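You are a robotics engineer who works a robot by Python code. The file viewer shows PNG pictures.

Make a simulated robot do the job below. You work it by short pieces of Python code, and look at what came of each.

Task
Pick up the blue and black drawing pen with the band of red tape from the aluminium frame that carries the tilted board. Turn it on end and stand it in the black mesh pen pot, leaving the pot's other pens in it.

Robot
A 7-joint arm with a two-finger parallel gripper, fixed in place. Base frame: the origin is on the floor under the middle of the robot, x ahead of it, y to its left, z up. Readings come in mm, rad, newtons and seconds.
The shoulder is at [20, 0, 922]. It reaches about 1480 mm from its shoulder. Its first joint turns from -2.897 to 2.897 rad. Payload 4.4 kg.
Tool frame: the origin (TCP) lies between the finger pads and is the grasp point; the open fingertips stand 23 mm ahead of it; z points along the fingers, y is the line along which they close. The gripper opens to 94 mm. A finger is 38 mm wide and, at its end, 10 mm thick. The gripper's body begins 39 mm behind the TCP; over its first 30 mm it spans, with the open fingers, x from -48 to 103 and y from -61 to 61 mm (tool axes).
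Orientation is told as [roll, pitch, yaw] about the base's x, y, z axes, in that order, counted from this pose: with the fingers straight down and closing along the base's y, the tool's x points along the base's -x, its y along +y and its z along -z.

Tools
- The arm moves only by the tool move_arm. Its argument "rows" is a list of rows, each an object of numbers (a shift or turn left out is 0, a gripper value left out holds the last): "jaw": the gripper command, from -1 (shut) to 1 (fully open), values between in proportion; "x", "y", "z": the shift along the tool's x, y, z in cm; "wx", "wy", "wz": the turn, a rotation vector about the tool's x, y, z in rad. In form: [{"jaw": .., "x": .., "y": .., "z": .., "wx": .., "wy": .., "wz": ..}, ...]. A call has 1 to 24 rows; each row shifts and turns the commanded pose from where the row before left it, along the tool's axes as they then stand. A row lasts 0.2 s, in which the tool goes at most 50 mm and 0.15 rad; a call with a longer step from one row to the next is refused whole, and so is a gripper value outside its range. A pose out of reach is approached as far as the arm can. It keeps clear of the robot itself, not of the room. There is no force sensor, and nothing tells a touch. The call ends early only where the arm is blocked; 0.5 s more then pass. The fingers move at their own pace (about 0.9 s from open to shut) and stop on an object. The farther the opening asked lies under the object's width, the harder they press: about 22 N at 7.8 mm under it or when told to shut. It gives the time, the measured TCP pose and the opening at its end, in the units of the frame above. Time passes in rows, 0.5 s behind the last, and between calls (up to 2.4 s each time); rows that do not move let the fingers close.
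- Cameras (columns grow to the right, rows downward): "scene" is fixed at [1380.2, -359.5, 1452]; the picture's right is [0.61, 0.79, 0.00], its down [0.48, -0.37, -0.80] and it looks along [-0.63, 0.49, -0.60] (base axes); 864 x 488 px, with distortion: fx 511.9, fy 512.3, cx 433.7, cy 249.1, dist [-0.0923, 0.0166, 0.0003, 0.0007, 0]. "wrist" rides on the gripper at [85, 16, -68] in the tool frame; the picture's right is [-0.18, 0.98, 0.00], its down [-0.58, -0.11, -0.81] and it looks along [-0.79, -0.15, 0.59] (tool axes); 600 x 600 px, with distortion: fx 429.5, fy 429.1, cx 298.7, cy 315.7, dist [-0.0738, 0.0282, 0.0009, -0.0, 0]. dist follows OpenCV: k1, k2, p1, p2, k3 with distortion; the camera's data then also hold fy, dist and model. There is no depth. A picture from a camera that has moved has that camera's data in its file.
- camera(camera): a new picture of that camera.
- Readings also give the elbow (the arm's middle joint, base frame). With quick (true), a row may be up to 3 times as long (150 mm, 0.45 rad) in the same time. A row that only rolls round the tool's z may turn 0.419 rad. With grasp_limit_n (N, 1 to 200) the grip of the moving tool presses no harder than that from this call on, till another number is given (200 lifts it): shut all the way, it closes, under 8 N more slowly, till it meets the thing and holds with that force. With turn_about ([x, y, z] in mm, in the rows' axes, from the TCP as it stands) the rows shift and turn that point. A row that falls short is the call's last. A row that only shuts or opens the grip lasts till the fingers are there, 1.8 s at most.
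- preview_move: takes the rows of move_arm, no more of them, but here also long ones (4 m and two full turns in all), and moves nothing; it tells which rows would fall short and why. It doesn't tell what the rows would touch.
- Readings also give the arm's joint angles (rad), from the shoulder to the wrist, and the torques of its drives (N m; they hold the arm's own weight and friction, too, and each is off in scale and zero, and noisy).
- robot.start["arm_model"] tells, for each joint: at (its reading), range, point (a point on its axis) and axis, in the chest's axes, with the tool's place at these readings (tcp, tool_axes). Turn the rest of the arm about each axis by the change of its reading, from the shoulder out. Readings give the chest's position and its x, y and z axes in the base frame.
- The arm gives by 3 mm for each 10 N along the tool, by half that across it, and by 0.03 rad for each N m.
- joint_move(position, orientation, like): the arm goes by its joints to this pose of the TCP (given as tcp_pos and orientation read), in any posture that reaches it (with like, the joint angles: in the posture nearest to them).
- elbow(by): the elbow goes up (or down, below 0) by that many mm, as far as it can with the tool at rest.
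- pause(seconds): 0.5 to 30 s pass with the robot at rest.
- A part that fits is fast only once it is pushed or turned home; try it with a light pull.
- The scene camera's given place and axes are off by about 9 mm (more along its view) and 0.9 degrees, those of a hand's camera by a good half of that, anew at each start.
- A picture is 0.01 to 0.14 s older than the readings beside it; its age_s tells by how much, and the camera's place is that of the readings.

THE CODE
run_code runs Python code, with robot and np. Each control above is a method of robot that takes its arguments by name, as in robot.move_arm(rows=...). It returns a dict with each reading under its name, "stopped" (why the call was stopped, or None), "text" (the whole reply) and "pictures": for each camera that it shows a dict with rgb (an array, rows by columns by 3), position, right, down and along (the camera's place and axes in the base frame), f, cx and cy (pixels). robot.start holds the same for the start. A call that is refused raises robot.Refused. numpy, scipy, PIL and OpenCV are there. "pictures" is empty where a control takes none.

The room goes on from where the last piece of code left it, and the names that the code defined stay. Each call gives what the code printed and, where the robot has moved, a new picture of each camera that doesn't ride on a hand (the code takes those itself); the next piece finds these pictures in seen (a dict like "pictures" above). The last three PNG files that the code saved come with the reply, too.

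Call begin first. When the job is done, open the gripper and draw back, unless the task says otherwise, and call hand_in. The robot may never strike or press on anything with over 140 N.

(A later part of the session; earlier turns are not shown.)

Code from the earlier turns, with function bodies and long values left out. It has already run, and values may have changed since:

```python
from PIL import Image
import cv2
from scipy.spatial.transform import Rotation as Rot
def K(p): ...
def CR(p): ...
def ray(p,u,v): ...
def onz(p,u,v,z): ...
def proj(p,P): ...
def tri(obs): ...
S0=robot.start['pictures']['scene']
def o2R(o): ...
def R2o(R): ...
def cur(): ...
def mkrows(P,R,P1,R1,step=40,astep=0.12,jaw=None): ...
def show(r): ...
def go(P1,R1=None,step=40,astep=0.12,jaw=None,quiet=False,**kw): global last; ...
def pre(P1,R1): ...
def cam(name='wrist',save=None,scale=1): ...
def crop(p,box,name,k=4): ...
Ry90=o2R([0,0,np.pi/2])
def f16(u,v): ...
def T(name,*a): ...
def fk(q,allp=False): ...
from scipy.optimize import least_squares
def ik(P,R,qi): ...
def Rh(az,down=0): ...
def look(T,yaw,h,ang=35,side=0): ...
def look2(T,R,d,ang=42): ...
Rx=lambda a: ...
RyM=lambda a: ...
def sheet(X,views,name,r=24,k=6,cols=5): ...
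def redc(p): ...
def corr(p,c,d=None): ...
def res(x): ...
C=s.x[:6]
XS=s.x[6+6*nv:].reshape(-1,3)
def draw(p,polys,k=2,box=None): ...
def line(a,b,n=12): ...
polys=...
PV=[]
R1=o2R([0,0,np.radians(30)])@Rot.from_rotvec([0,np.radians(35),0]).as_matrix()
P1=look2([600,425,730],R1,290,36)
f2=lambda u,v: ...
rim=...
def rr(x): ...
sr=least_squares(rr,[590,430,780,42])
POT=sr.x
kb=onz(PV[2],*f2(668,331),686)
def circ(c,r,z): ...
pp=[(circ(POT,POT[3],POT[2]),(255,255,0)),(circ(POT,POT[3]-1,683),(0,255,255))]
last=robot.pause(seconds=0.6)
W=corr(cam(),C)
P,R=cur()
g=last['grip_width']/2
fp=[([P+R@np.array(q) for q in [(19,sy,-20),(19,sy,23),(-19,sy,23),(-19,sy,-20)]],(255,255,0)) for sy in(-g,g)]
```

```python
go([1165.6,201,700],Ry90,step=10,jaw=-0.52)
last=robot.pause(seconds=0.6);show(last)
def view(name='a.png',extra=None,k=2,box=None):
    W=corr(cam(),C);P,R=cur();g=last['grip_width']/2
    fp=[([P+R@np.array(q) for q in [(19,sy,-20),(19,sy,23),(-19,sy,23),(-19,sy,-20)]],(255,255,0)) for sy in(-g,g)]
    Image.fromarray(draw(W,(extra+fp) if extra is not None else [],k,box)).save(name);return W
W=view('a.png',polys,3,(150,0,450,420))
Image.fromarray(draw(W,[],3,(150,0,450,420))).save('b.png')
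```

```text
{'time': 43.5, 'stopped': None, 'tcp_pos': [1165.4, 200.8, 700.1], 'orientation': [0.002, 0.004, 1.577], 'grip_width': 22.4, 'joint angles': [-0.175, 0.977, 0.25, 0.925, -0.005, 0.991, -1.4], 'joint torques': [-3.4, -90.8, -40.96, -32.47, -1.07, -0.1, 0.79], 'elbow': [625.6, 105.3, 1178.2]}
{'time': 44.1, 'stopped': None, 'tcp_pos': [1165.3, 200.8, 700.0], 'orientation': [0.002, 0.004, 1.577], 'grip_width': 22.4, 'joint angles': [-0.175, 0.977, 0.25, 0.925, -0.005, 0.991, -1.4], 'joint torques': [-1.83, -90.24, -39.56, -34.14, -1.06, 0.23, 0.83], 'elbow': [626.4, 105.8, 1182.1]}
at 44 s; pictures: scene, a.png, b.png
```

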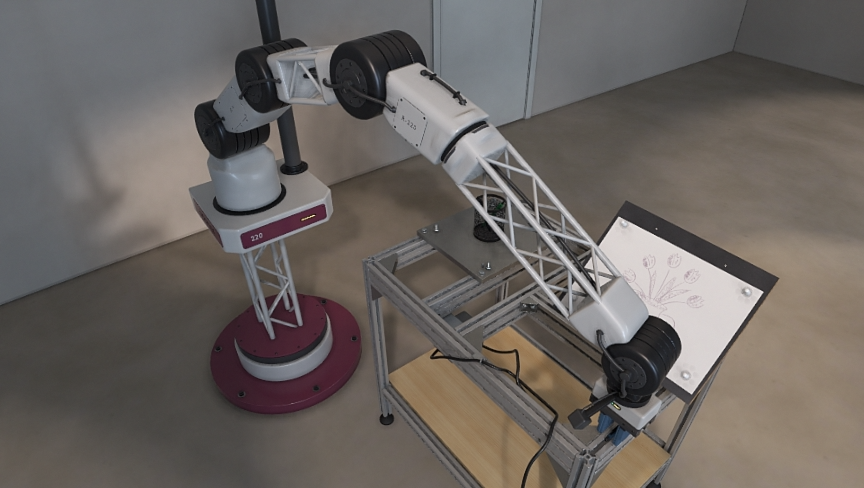

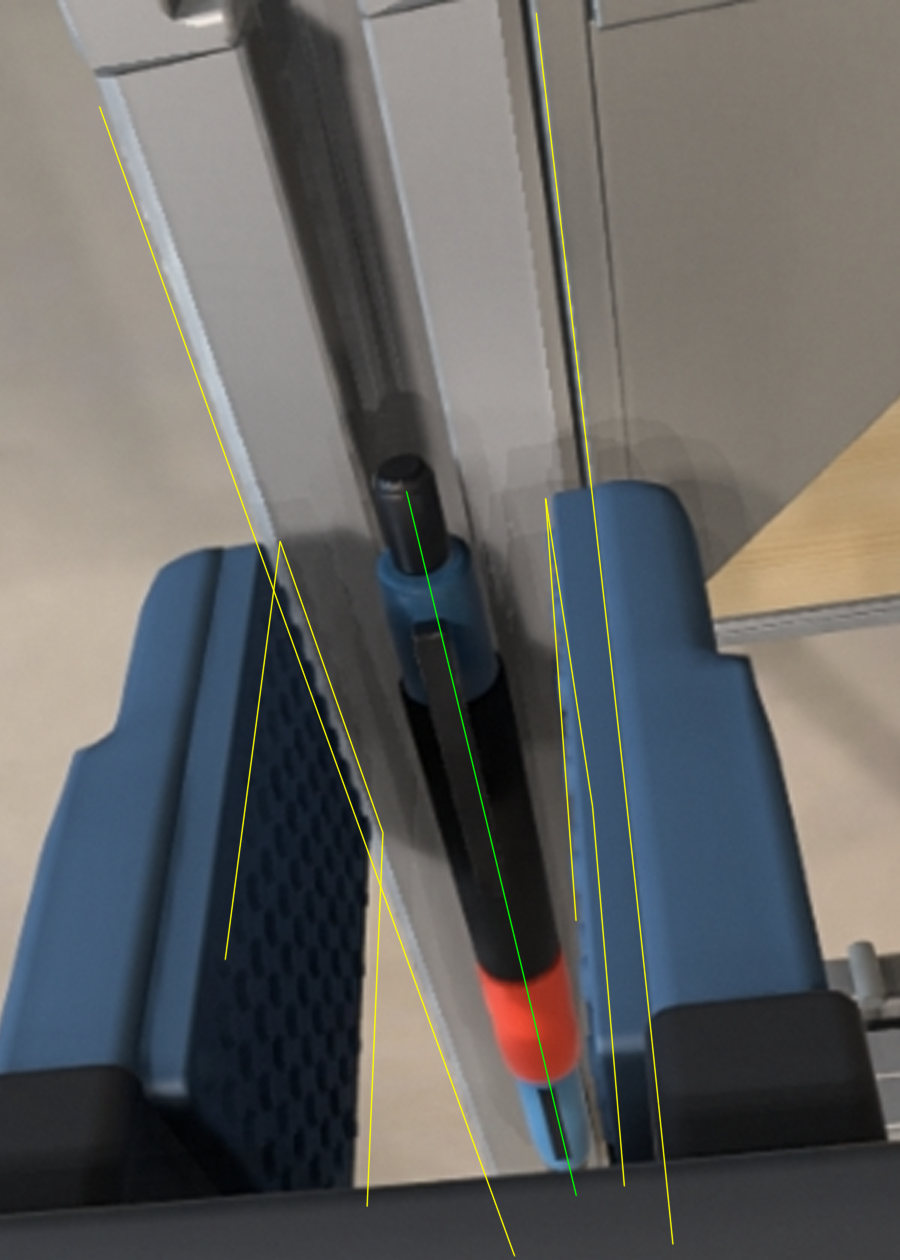

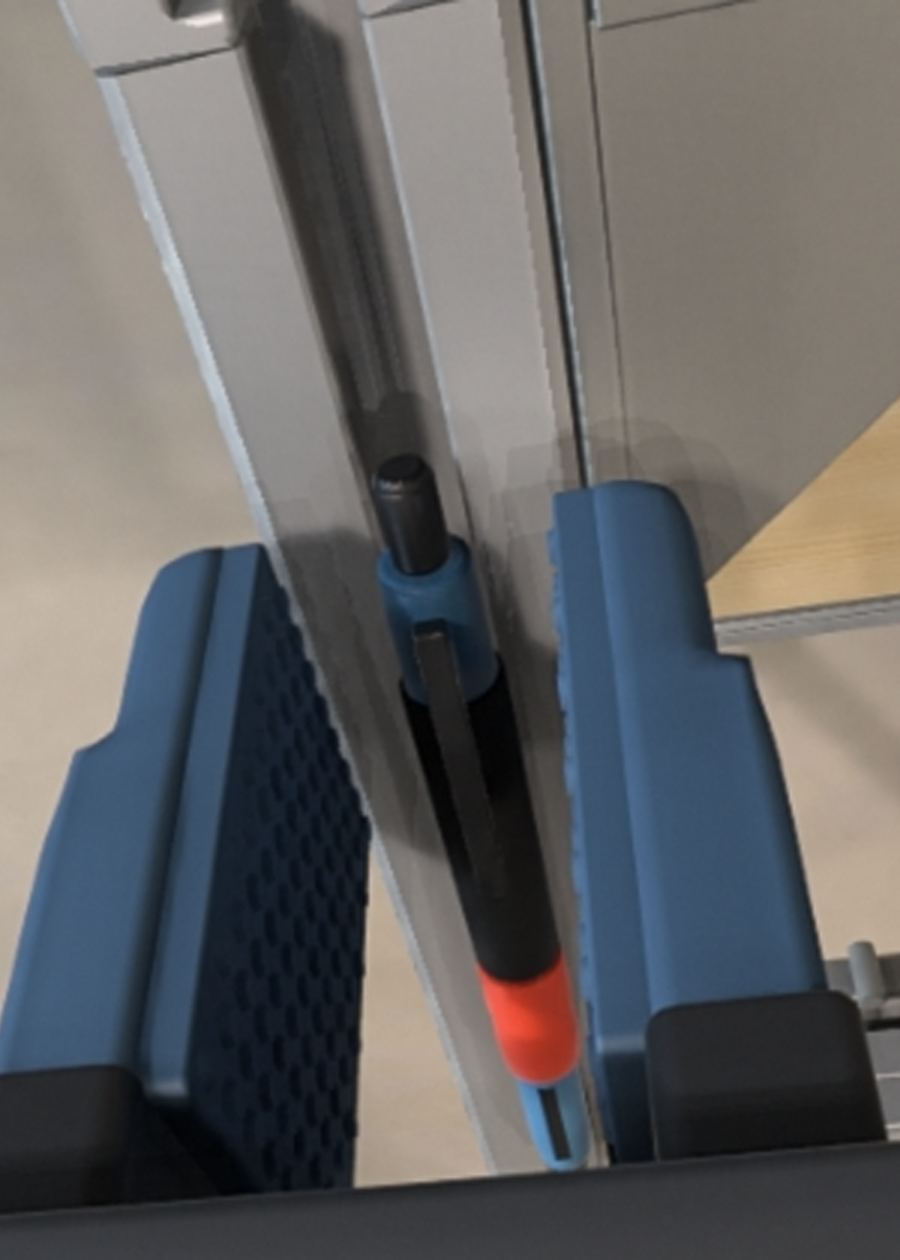

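```python
def rel(n=1,**kw):
    global last
    kws={k:kw.pop(k) for k in ('grasp_limit_n','turn_about') if k in kw}
    last=robot.move_arm(rows=[dict(kw) for _ in range(n)],**kws);return last
def gray(p): return cv2.cvtColor(p['rgb'],cv2.COLOR_RGB2GRAY).astype(np.float32)
def shift(a,b,box=(255,140,315,200)):
    t=gray(a)[box[1]:box[3],box[0]:box[2]];m=cv2.matchTemplate(gray(b)[box[1]-40:box[3]+40,box[0]-25:box[2]+25],t,cv2.TM_CCOEFF_NORMED)
    j,i=np.unravel_index(m.argmax(),m.shape)
    def sub(a,b,c): return 0.5*(a-c)/(a-2*b+c)
    return round(float(i-25+sub(*m[j,i-1:i+2])),2),round(float(j-40+sub(*m[j-1:j+2,i])),2)
ref=cam()
for dz in (0.2,0.15,0.1,0.1):
    rel(z=dz);last=robot.pause(seconds=0.5);w=cam()
    print(dz,last['tcp_pos'],last['orientation'],last['joint torques'],shift(ref,w))
Image.fromarray(draw(w,[],3,(150,0,450,420))).save('b.png')
```

```text
0.2 [1165.9, 200.9, 699.6] [0.0, 0.004, 1.577] [-1.0, -90.64, -40.21, -32.15, -0.82, 0.28, 0.92] (0.02, 4.59)
0.15 [1165.5, 199.7, 697.4] [0.0, 0.004, 1.577] [-2.52, -91.19, -40.9, -33.49, -1.13, 0.07, 0.64] (-0.02, 7.89)
0.1 [1165.0, 200.7, 696.4] [0.0, 0.004, 1.577] [-2.97, -90.62, -41.37, -33.39, -0.99, 0.06, 0.88] (-0.15, 10.24)
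0.1 [1166.3, 200.2, 697.5] [0.0, 0.004, 1.577] [-3.15, -90.75, -41.42, -32.38, -0.81, 0.04, 0.78] (-0.03, 12.57)
at 48 s; pictures: scene, b.png
```

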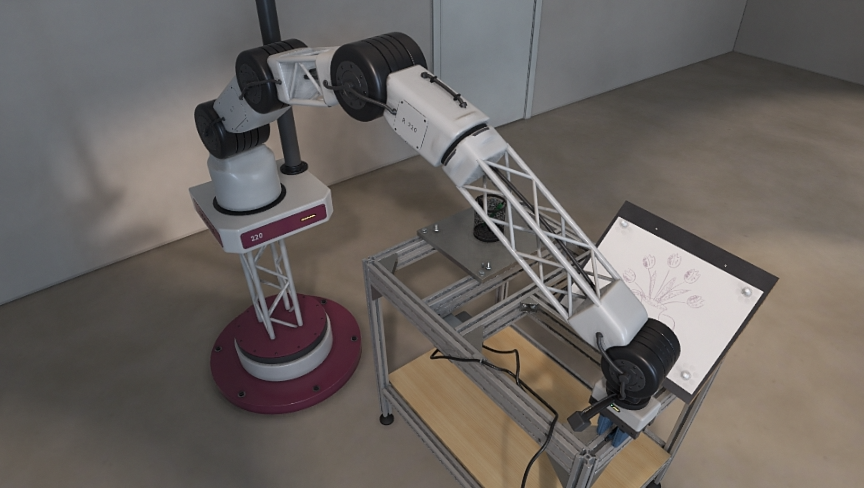

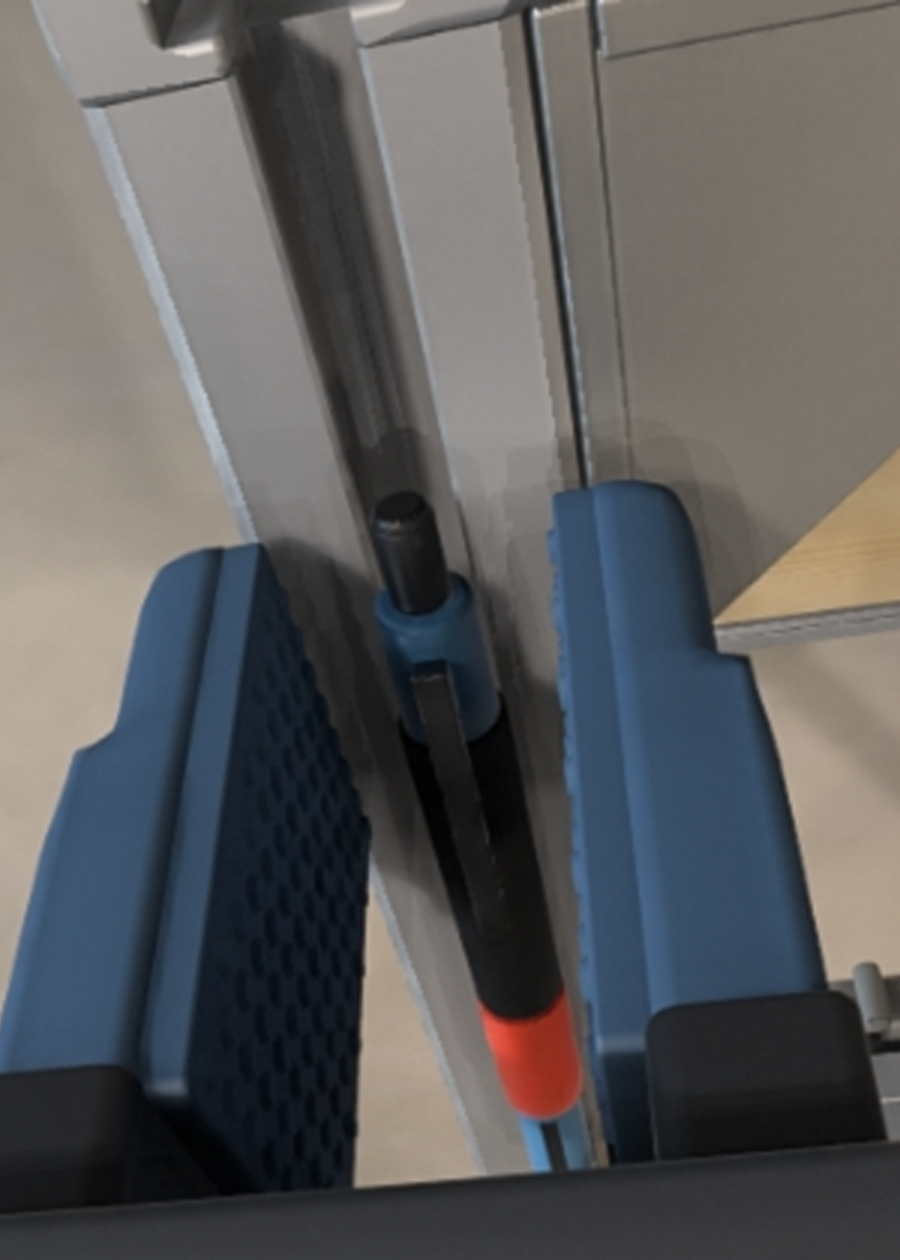

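```python
prev=12.57;tot=0
for i in range(7):
    rel(z=0.07);last=robot.pause(seconds=0.5);w=cam();sh=shift(ref,w);tot+=0.7
    print(round(tot,1),last['tcp_pos'],last['orientation'],last['joint torques'],sh,round(sh[1]-prev,2))
    d=sh[1]-prev;prev=sh[1]
    if abs(d-1.62)>0.7: break
Image.fromarray(draw(w,[],3,(150,0,450,420))).save('b.png')
```

```text
0.7 [1165.6, 199.8, 694.9] [0.0, 0.004, 1.577] [-2.04, -89.75, -39.41, -31.93, -0.97, 0.1, 0.75] (-0.25, 15.01) 2.44
at 49 s; pictures: scene, b.png
```

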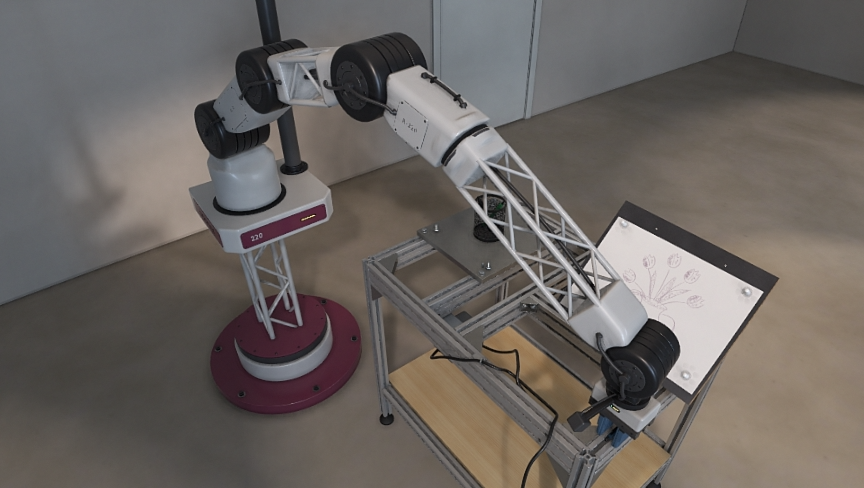

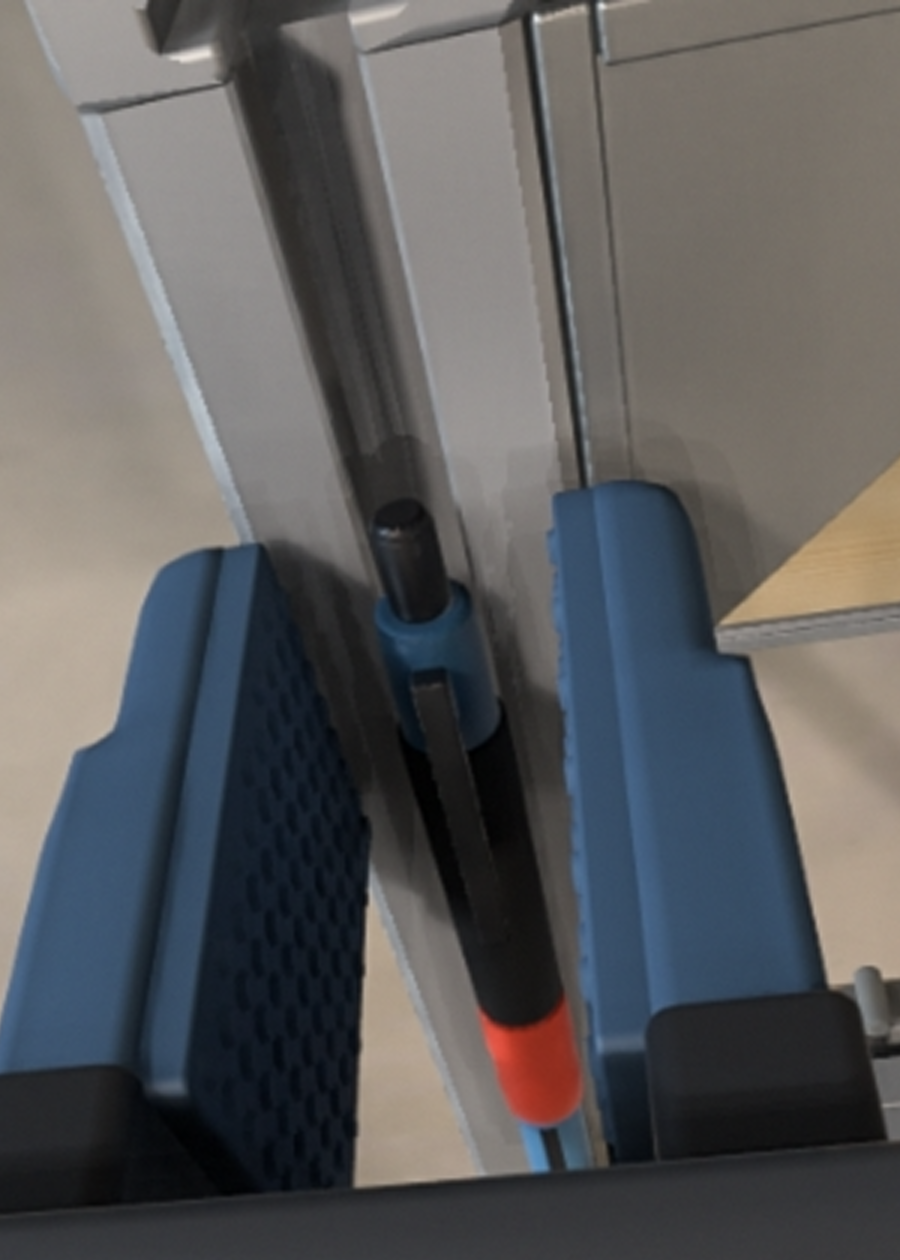

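```python
for i in range(5):
    rel(z=0.07);last=robot.pause(seconds=0.5);w=cam();sh=shift(ref,w);tot+=0.7
    print(round(tot,1),last['tcp_pos'],last['orientation'],last['joint torques'],sh,round(sh[1]-prev,2))
    d=sh[1]-prev;prev=sh[1]
    if d<0.9 or last['joint torques'][1]>-86: break
Image.fromarray(draw(w,[],3,(150,0,450,420))).save('b.png')
```

```text
1.4 [1166.2, 201.0, 694.5] [0.0, 0.004, 1.577] [-3.26, -89.84, -40.75, -33.66, -1.06, 0.19, 0.81] (1.64, 15.05) 0.04
at 50 s; pictures: scene, b.png
```

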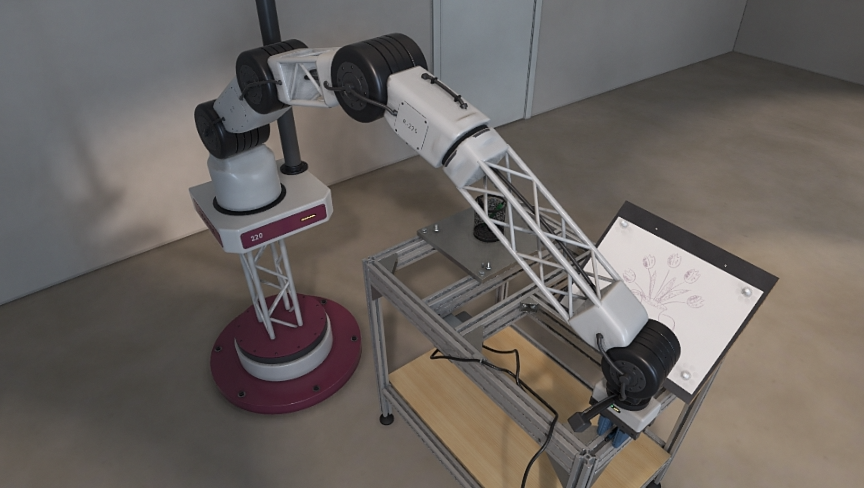

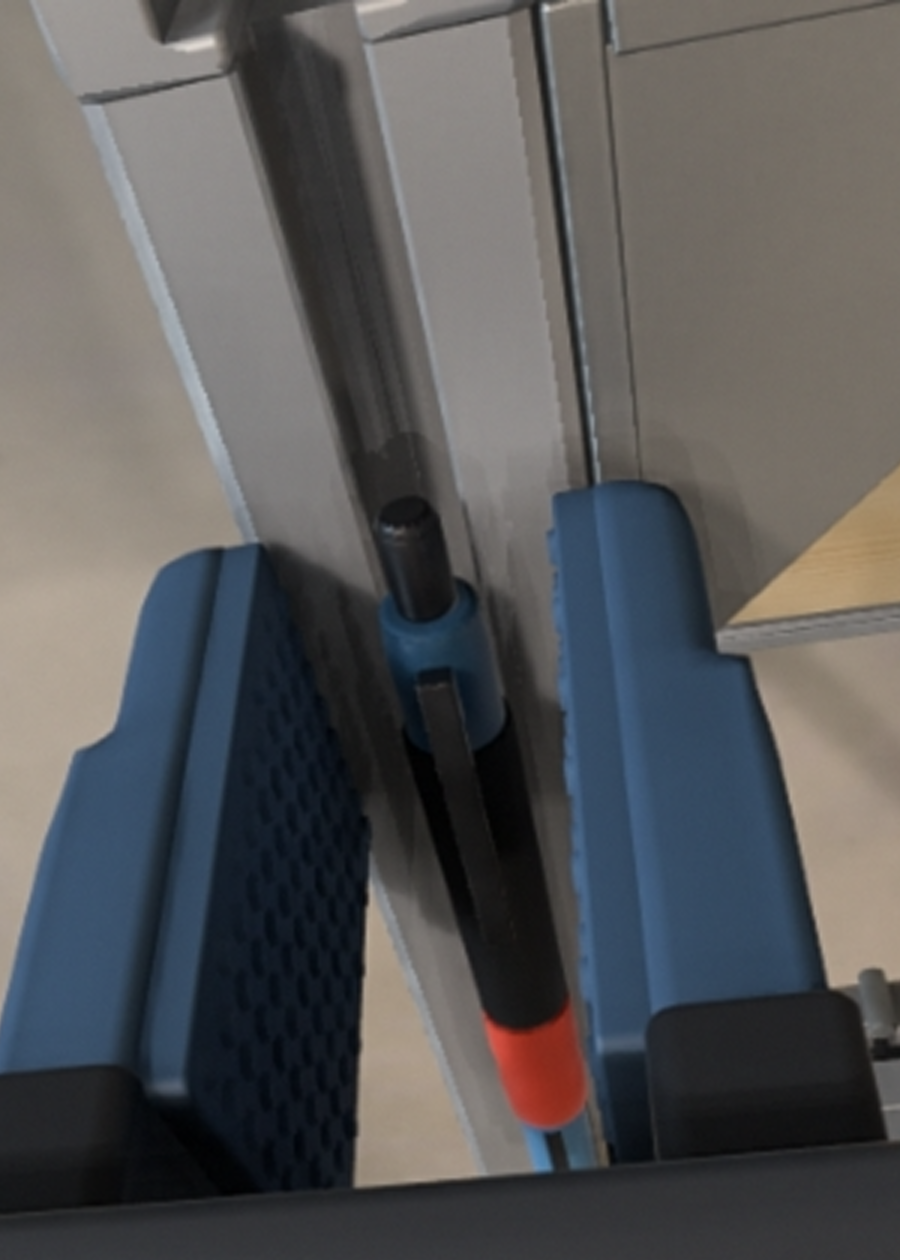

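```python
def tq(n=5):
    global last
    a=[]
    for _ in range(n): last=robot.pause(seconds=0.5);a.append(last['joint torques'])
    return np.mean(a,0).round(2)
print(tq())
for i in range(3):
    rel(z=0.07);t=tq(4);w=cam();sh=shift(ref,w);tot+=0.7
    print(round(tot,1),last['tcp_pos'],last['orientation'],t,sh,round(sh[1]-prev,2))
    d=sh[1]-prev;prev=sh[1]
    if t[1]>-87: break
Image.fromarray(draw(w,[],3,(150,0,450,420))).save('b.png')
```

```text
[ -2.17 -90.65 -40.21 -33.51  -0.99   0.2    0.8 ]
2.1 [1165.6, 200.1, 693.2] [0.0, 0.004, 1.577] [ -1.92 -87.68 -39.24 -31.71  -1.21   0.25   0.9 ] (-0.3, 18.32) 3.27
2.8 [1165.7, 200.1, 693.2] [0.0, 0.003, 1.577] [ -1.96 -87.1  -37.89 -31.74  -0.97   0.08   0.85] (-0.17, 18.12) -0.2
3.5 [1165.7, 200.1, 693.2] [-0.001, 0.002, 1.578] [ -2.06 -84.36 -37.28 -30.68  -1.03  -0.18   0.85] (-0.11, 18.15) 0.03
at 60 s; pictures: scene, b.png
```

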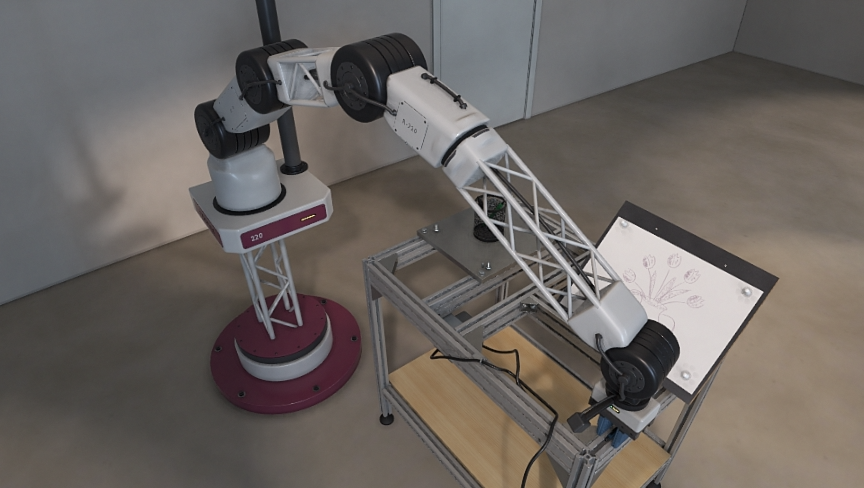

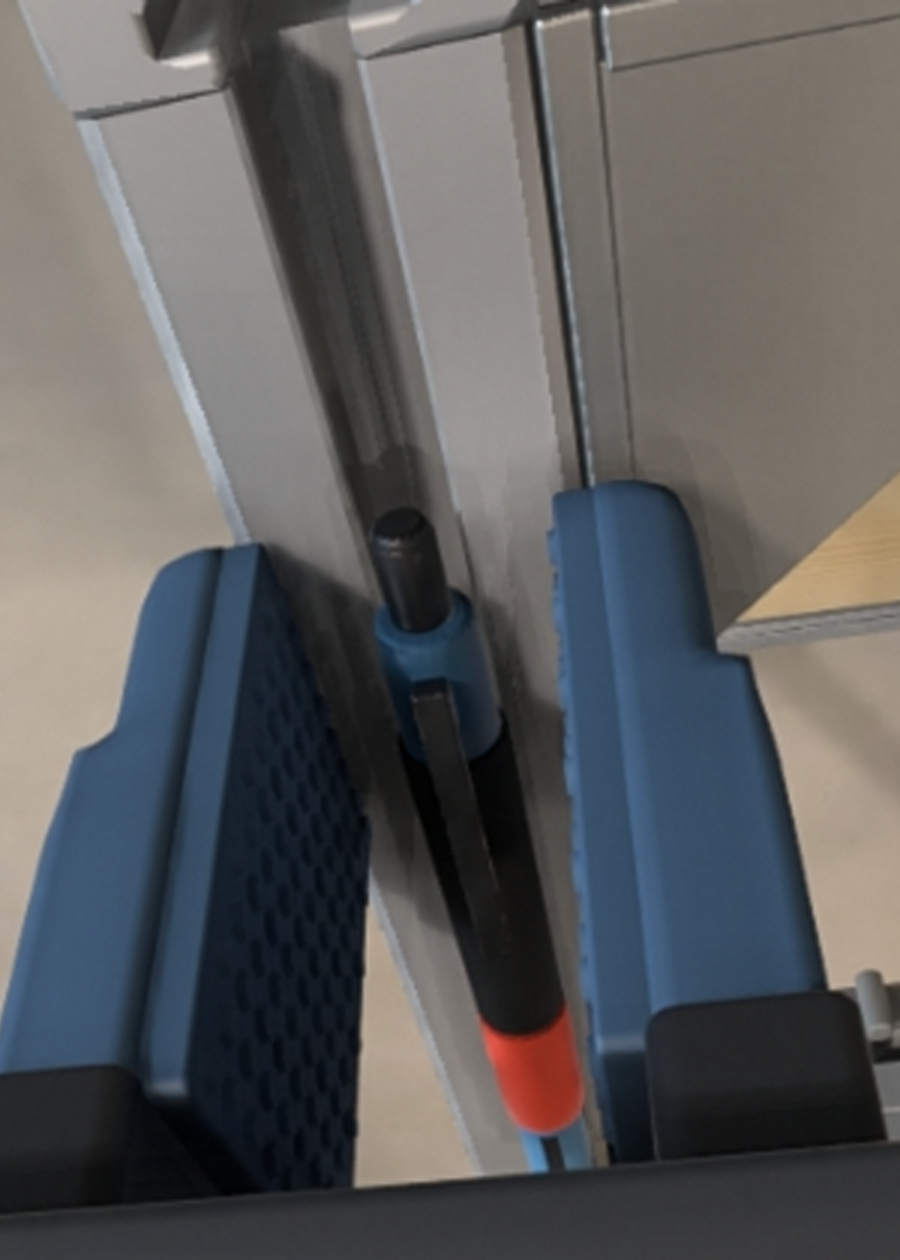

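```python
rel(z=-0.22);t=tq(3);w=cam();print(last['tcp_pos'],t,shift(ref,w))
last=robot.move_arm(rows=[{'jaw':-1}],grasp_limit_n=15);show(last)
t=tq(3);show(last);w=cam();print(t,shift(ref,w))
Image.fromarray(draw(w,[],3,(150,0,450,420))).save('b.png')
```

```text
[1164.9, 199.8, 692.9] [ -2.29 -89.49 -40.07 -32.95  -1.17   0.17   0.91] (-2.66, 17.58)
{'time': 63.0, 'stopped': None, 'tcp_pos': [1165.2, 199.2, 692.4], 'orientation': [0.001, 0.005, 1.576], 'grip_width': 9.3, 'joint angles': [-0.173, 0.983, 0.251, 0.923, -0.005, 0.984, -1.4], 'joint torques': [-2.35, -89.24, -40.96, -31.86, -0.98, 0.26, 0.71], 'elbow': [627.8, 106.6, 1175.0]}
{'time': 64.6, 'stopped': None, 'tcp_pos': [1165.2, 199.2, 692.4], 'orientation': [0.001, 0.005, 1.576], 'grip_width': 9.3, 'joint angles': [-0.173, 0.983, 0.251, 0.923, -0.005, 0.984, -1.4], 'joint torques': [-2.68, -89.85, -40.63, -33.62, -0.85, 0.14, 0.92], 'elbow': [627.8, 106.6, 1175.0]}
[ -2.47 -89.79 -40.86 -33.22  -0.82   0.18   0.86] (-7.0, -5.54)
at 65 s; pictures: scene, b.png
```

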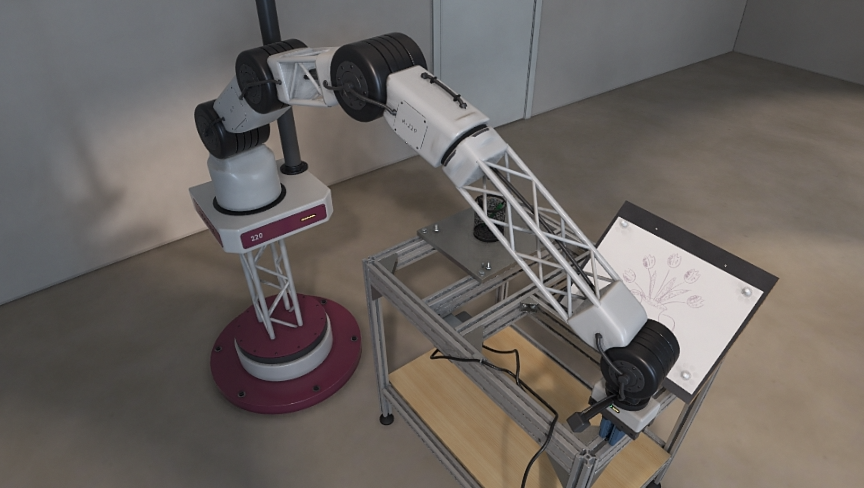

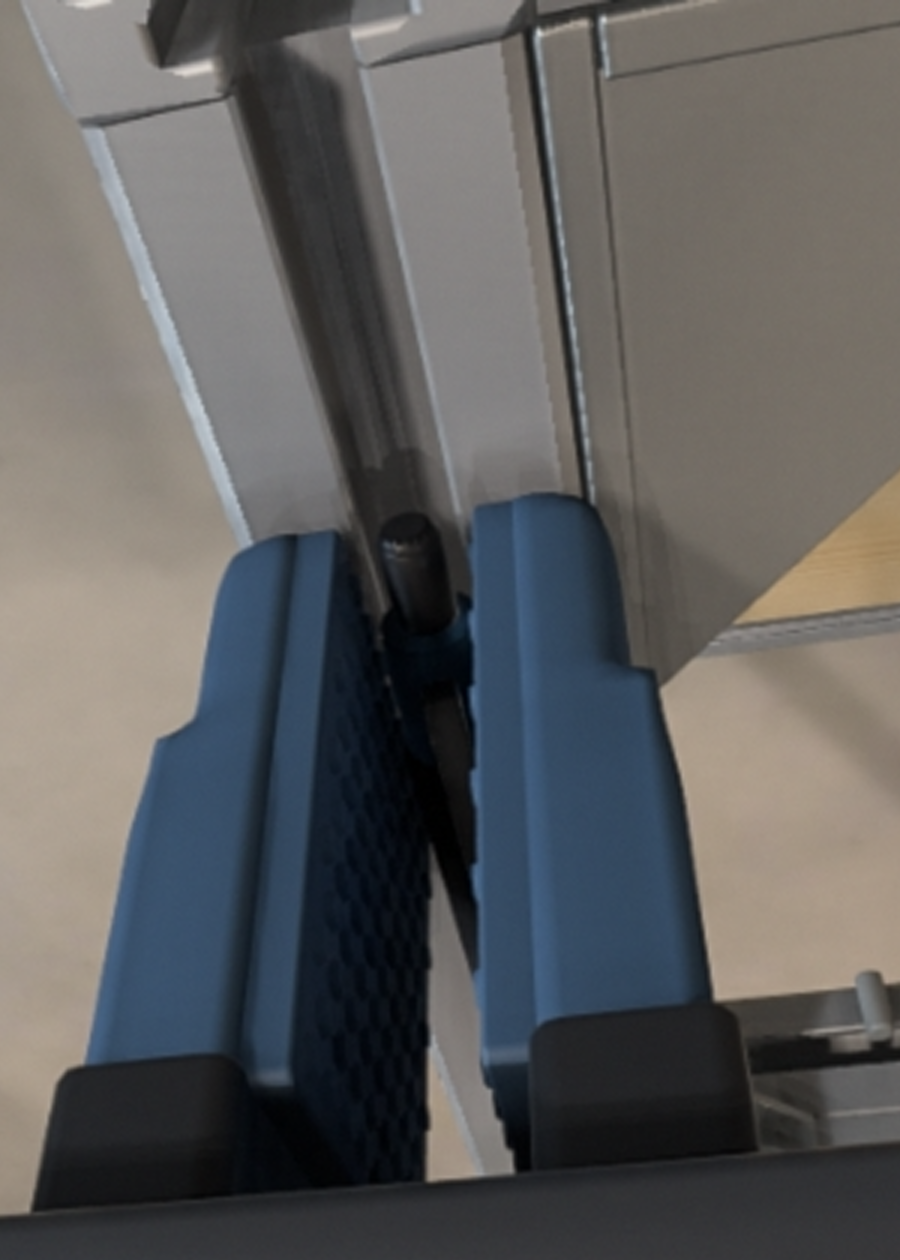

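```python
rel(4,z=-0.5);last=robot.pause(seconds=0.5);show(last);w=cam()
Image.fromarray(draw(w,[],3,(150,0,450,420))).save('b.png')
sc=cam('scene');crop(sc,(560,350,720,478),'a.png',6)
```

```text
{'time': 66.3, 'stopped': None, 'tcp_pos': [1164.4, 198.9, 713.3], 'orientation': [0.001, 0.005, 1.576], 'grip_width': 9.3, 'joint angles': [-0.173, 0.965, 0.248, 0.93, -0.005, 0.998, -1.4], 'joint torques': [-3.7, -88.66, -41.45, -34.04, -0.92, 0.13, 1.05], 'elbow': [622.9, 108.7, 1183.8]}
at 66 s; pictures: scene, b.png, a.png
```

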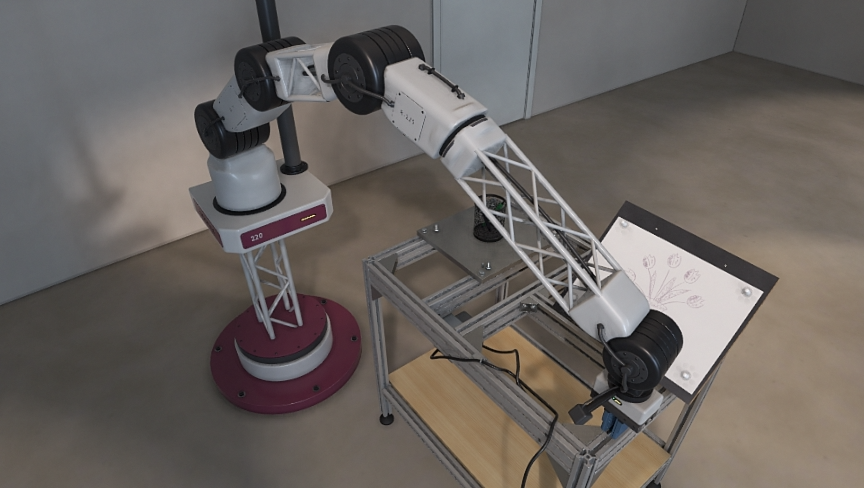

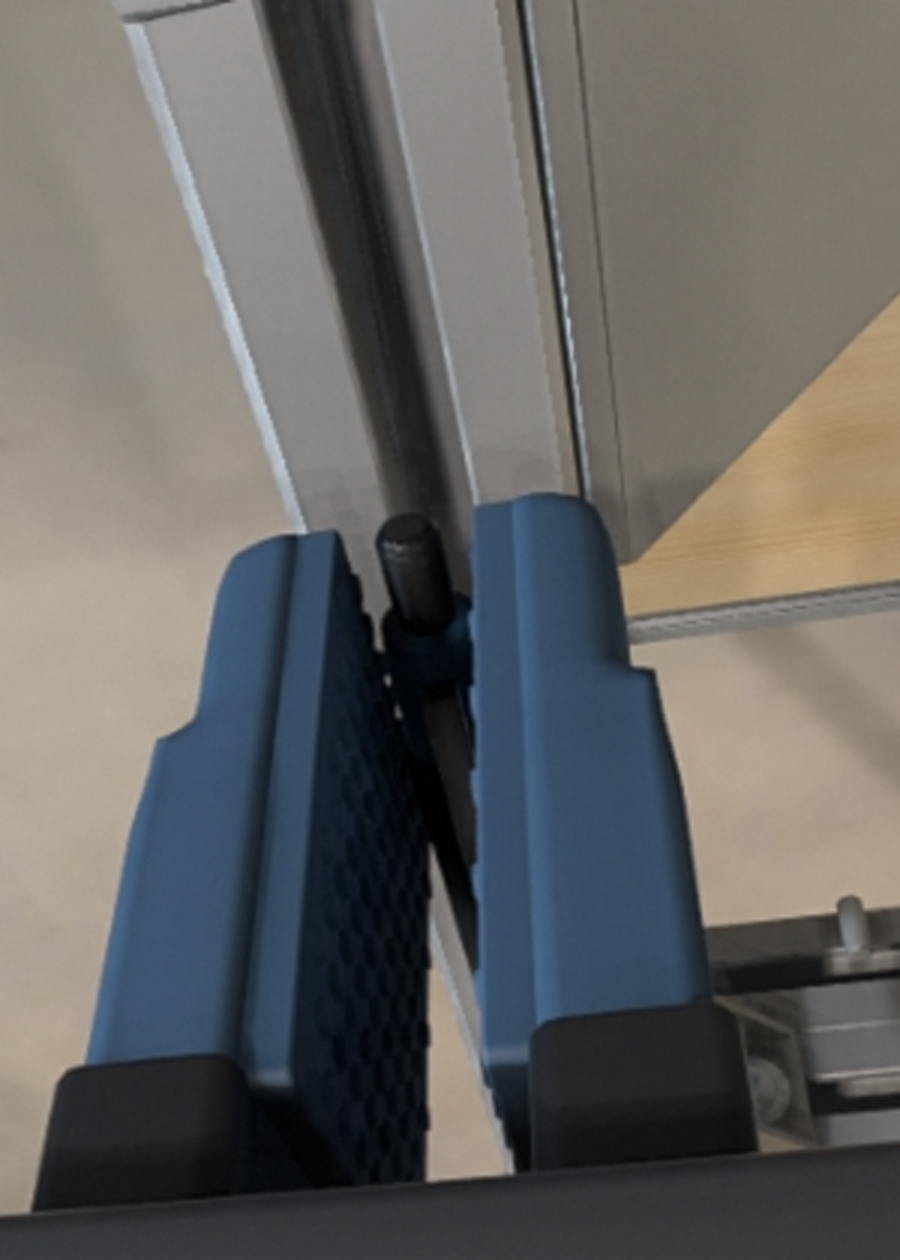

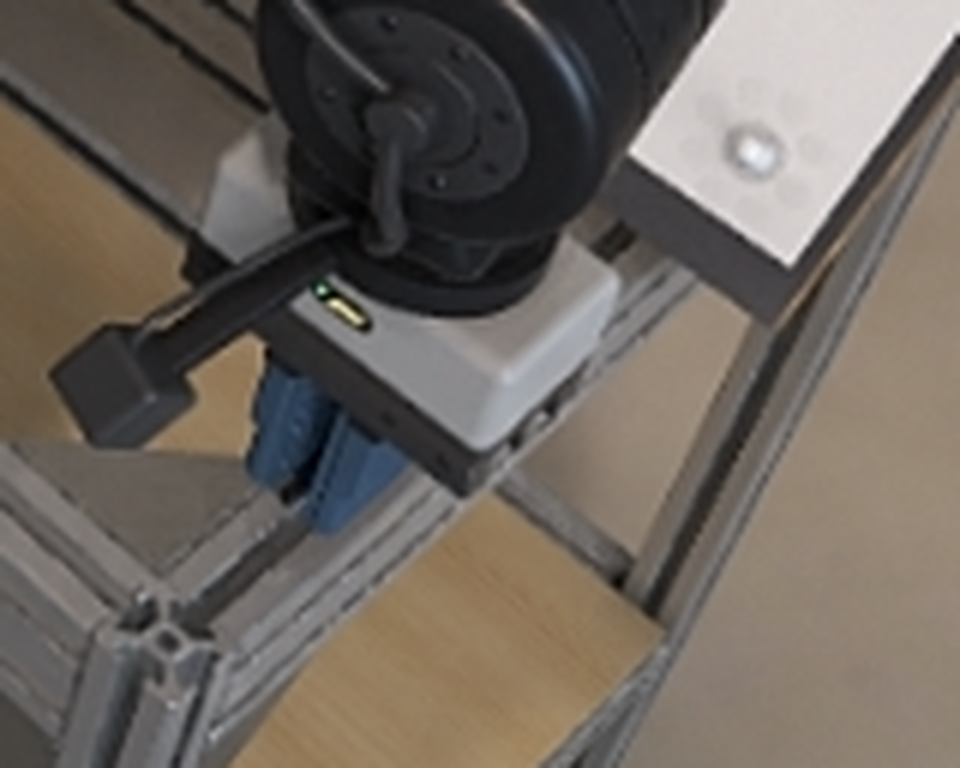

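```python
go([1165,135,722],Ry90,step=12,quiet=True)
go([1150,130,900],Ry90,step=25,quiet=True)
go([780,150,980],Ry90,step=30)
Rf=Rh(np.radians(-55))
pre([700,250,1000],Rf)
w=cam();Image.fromarray(draw(w,[],2,(150,0,450,420))).save('b.png')
P,R=cur();q=np.array(last['joint angles'])
rv=Rot.from_matrix(R.T@Rf).as_rotvec()
for t in np.linspace(0,1,6):
    q,e=ik(P+(np.array([650,330,1000])-P)*t,R@Rot.from_rotvec(rv*t).as_matrix(),q);print(q,round(e,4),fk(q,True)[2][5])
```

```text
{'time': 72.9, 'stopped': None, 'tcp_pos': [779.7, 150.1, 979.3], 'orientation': [-0.003, 0.001, 1.567], 'grip_width': 9.3, 'joint angles': [-0.194, 0.164, 0.361, 1.754, 0.0, 0.859, -1.374], 'joint torques': [-2.86, -46.46, -30.0, -30.76, -0.94, 0.02, 0.67], 'elbow': [282.2, 50.3, 1520.6]}
every row is in reach
[-0.195  0.165  0.36   1.752 -0.002  0.863 -1.37 ] 0.0 [ 779.17   150.279 1156.299]
[-0.322  0.125  0.393  1.774 -0.419  0.882 -1.069] 0.0 [ 734.232  238.153 1151.476]
[-0.446  0.105  0.435  1.787 -0.779  1.007 -0.824] 0.0 [ 686.281  318.733 1129.911]
[-0.56   0.111  0.471  1.801 -1.057  1.196 -0.675] 0.0 [ 637.725  387.142 1094.413]
[-0.656  0.136  0.5    1.816 -1.276  1.415 -0.608] 0.0 [ 591.034  439.837 1049.316]
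[-0.732  0.172  0.525  1.833 -1.471  1.64  -0.608] 0.0 [ 548.477  474.99  1000.   ]
at 73 s; pictures: scene, b.png
```

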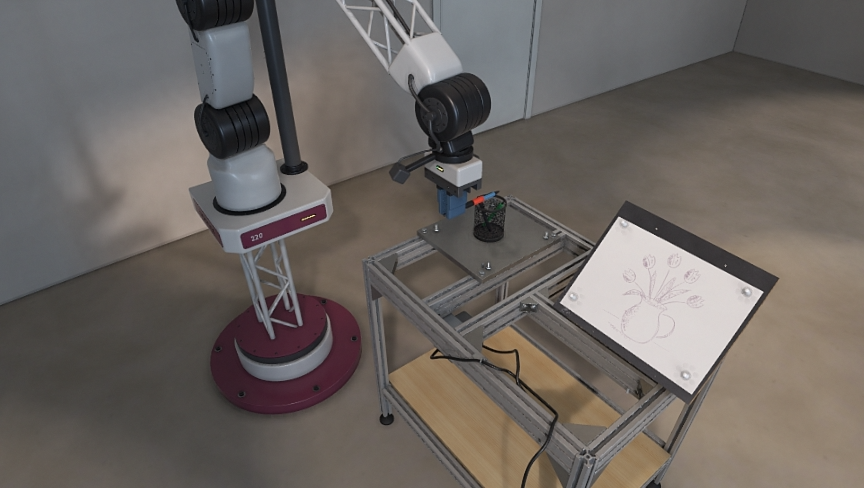

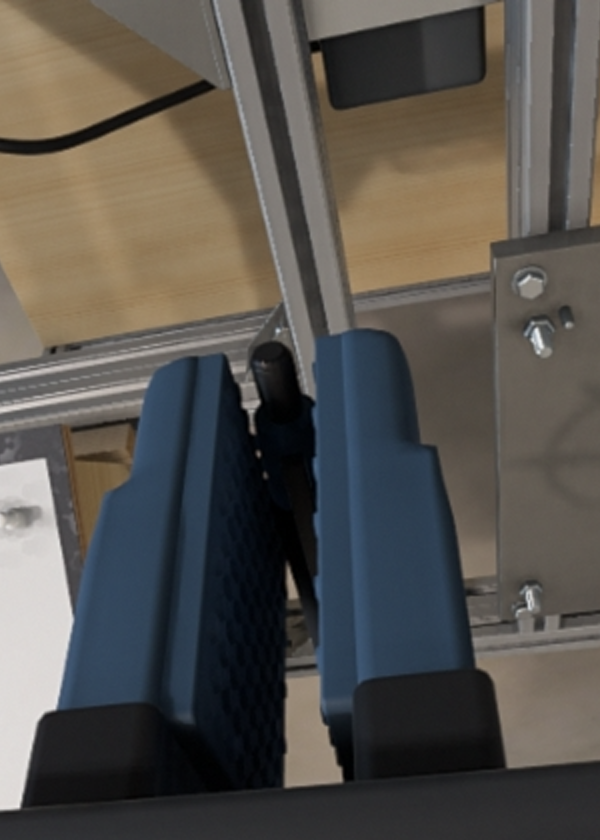

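```python
go([660,330,1000],Rf,step=20,astep=0.08)
last=robot.pause(seconds=0.5)
P,R=cur()
sc=cam('scene');w=cam()
pen_t=np.array([[20,0,18.5],[-118,0,18.5]])
# refine the scene camera on known points
kp=[(XS[0],(587.1,456.6)),(np.array([718.9,573.8,682.8]),(564.5,235.0)),(np.array([703.2,559.1,687.8]),(553.3,234.2)),(np.array([POT[0],POT[1],POT[2]]),(490.3,202.2)),(np.array([1164.9,262.4,676]),redc({'rgb':np.pad(S0['rgb'][380:,560:],((380,0),(560,0),(0,0)))}))]
def rs(c): 
    q=corr(S0,c);return np.concatenate([(proj(q,X)[0]-uv)/0.5 for X,uv in kp]+[c[:3]/7,c[3:]/0.012])
CS=least_squares(rs,np.zeros(6),x_scale='jac');print(CS.x,CS.fun);CS=CS.x
u=proj(corr(sc,CS),P)[0].astype(int)
box=(u[0]-80,u[1]-60,u[0]+80,u[1]+90)
Image.fromarray(np.hstack([draw(corr(sc,CS),[([P+R@q for q in pen_t],(0,255,0))],5,box),draw(sc,[],5,box)])).save('a.png')
Image.fromarray(draw(w,[],2)).save('b.png')
```

```text
{'time': 77.6, 'stopped': None, 'tcp_pos': [656.9, 331.5, 998.7], 'orientation': [0.214, 1.569, 2.399], 'grip_width': 9.3, 'joint angles': [-0.726, 0.19, 0.506, 1.834, -1.478, 1.634, -0.609], 'joint torques': [-2.03, -45.0, -28.79, -26.16, -2.17, 1.35, 0.89], 'elbow': [257.6, 211.3, 1484.2]}
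[13.568 -5.361  3.033  0.004 -0.012  0.006] [ 0.432  0.179 -4.309  2.057  1.961 -0.917  1.817 -1.133  0.097 -0.256  1.938 -0.766  0.433  0.375 -0.975  0.47 ]
at 78 s; pictures: scene, a.png, b.png
```

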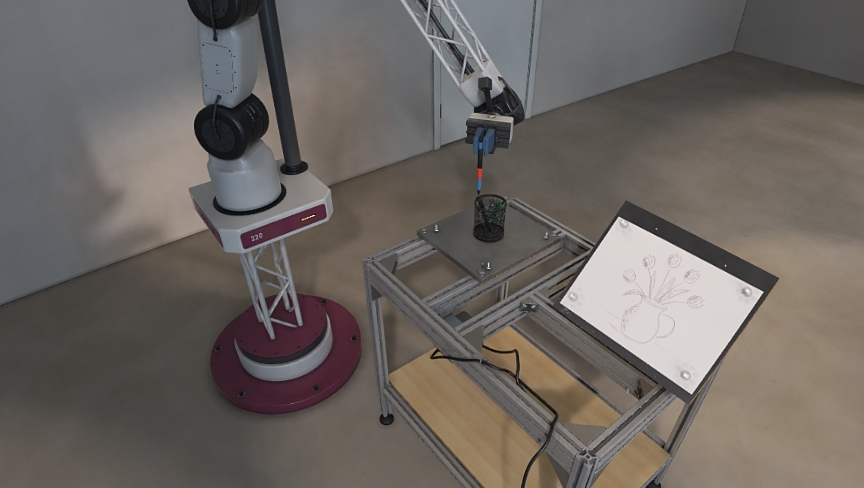

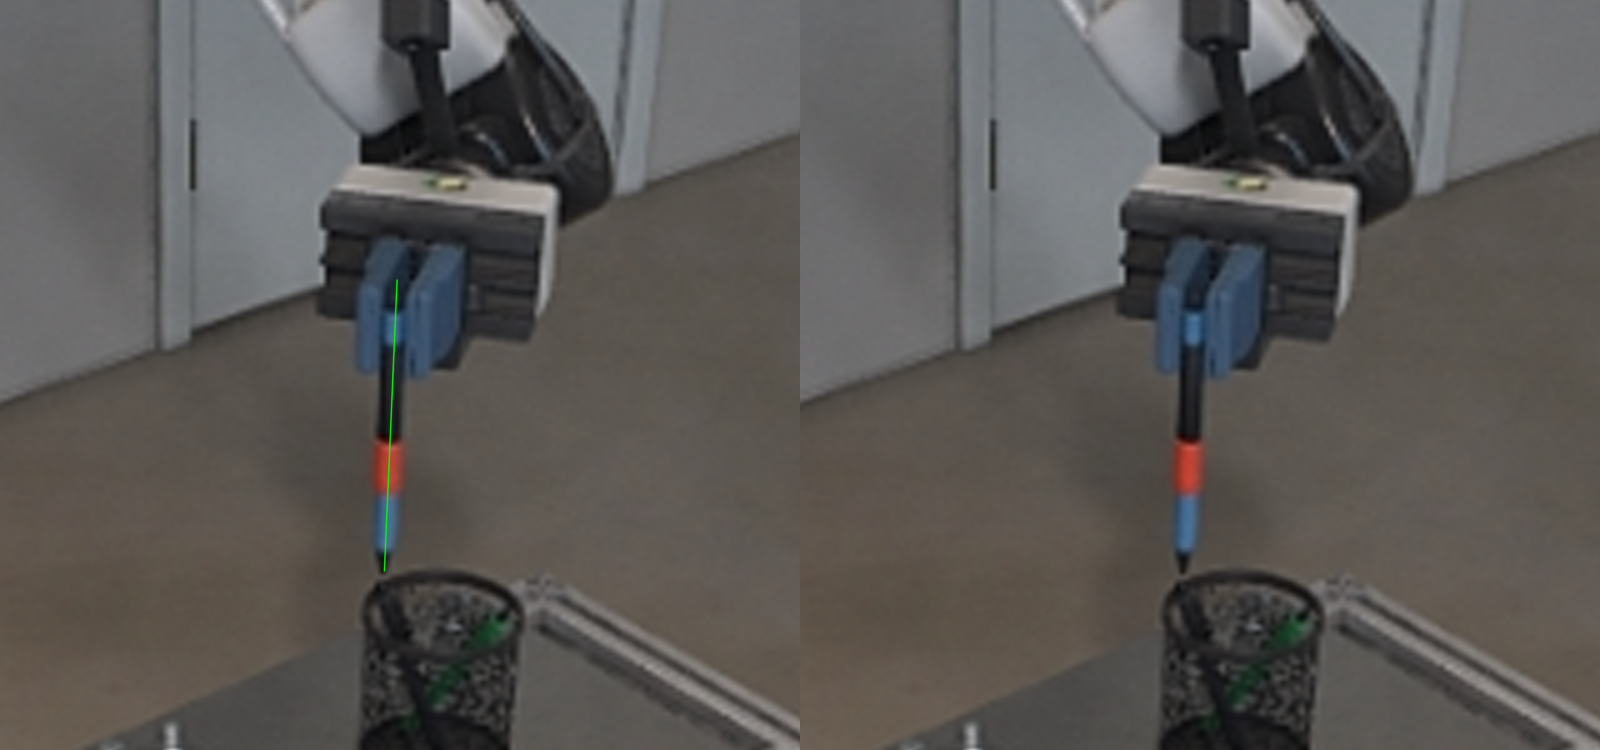

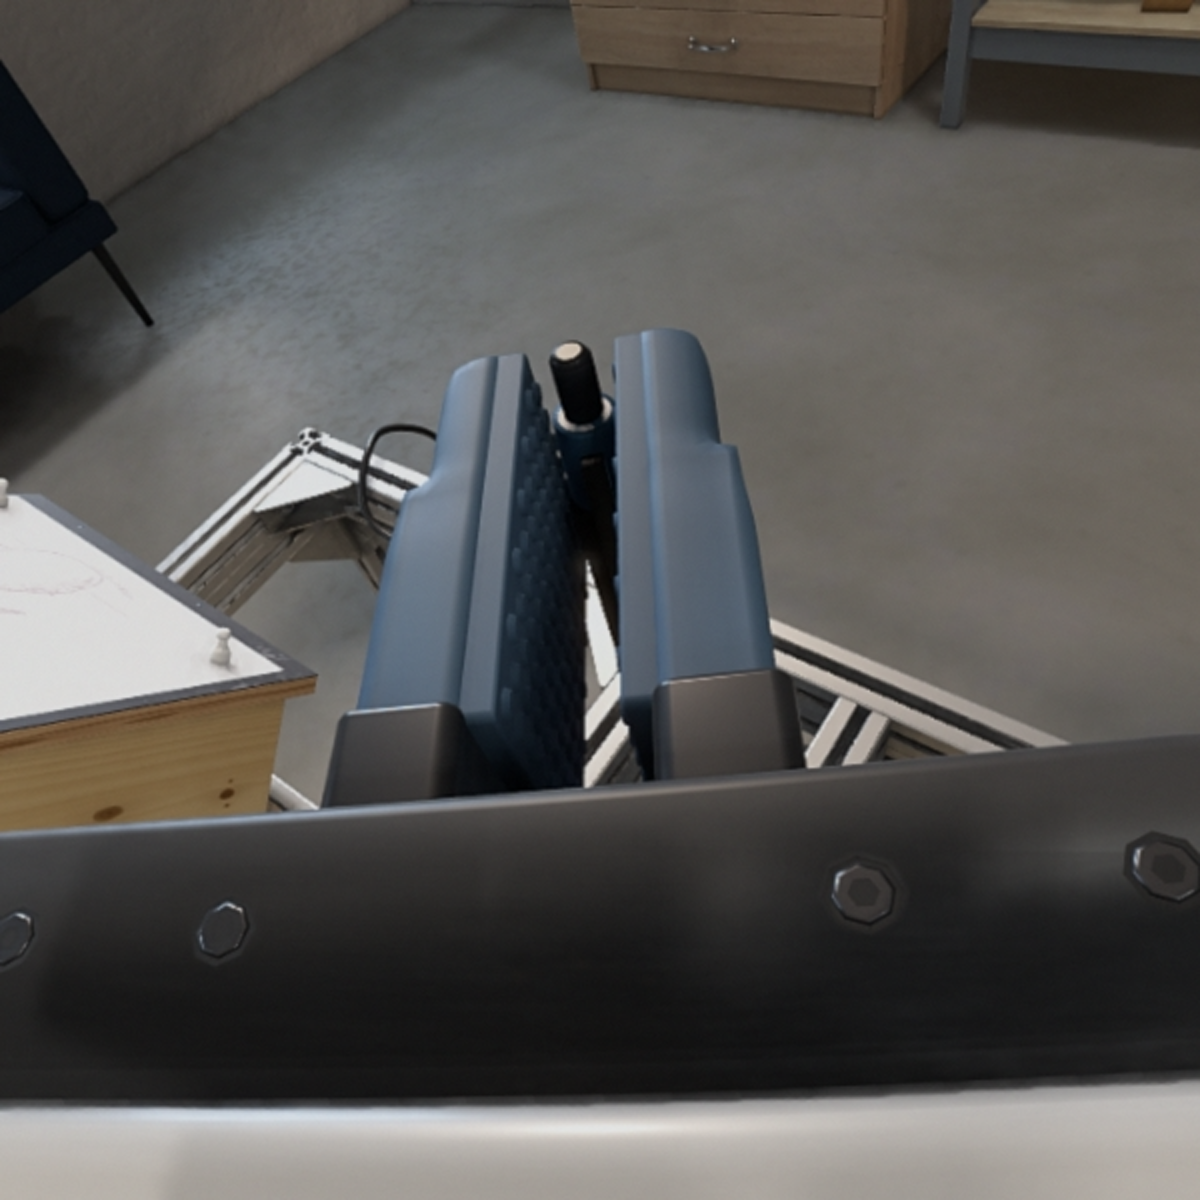

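```python
tipT=np.array([-118,0,18.5])
def tcpfor(tip,R): return np.array(tip,float)-R@tipT
pre(tcpfor([580,452,688],Rf),Rf)
go(tcpfor([580,452,870],Rf),Rf,step=20,quiet=True)
go(tcpfor([580,452,795],Rf),Rf,step=12)
def chk():
    global last
    last=robot.pause(seconds=0.5);P,R=cur();print('tip',P+R@tipT,'axis',R[:,0],last['grip_width'],last['joint torques'])
    sc=corr(cam('scene'),CS);w=corr(cam(),C)
    box=(430,110,560,260)
    ov=[([P+R@q for q in pen_t],(0,255,0)),(circ(POT,POT[3],POT[2]),(255,255,0))]
    Image.fromarray(np.hstack([draw(sc,ov,6,box),draw(sc,[],6,box)])).save('a.png')
    Image.fromarray(draw(w,ov,2)).save('b.png')
    return sc,w
sc,w=chk()
```

```text
every row is in reach
{'time': 81.9, 'stopped': None, 'tcp_pos': [568.9, 466.0, 913.4], 'orientation': [-2.674, 1.566, -0.497], 'grip_width': 9.3, 'joint angles': [-0.937, 0.325, 0.541, 1.738, -1.288, 1.742, -0.511], 'joint torques': [-1.88, -54.53, -31.47, -24.73, -1.89, 1.48, 0.83], 'elbow': [254.9, 319.6, 1423.9]}
tip [580.174 450.44  795.592] axis [-0.005  0.002  1.   ] 9.3 [-3.6, -52.93, -29.61, -24.57, -1.77, 1.31, 0.8]
at 82 s; pictures: scene, a.png, b.png
```

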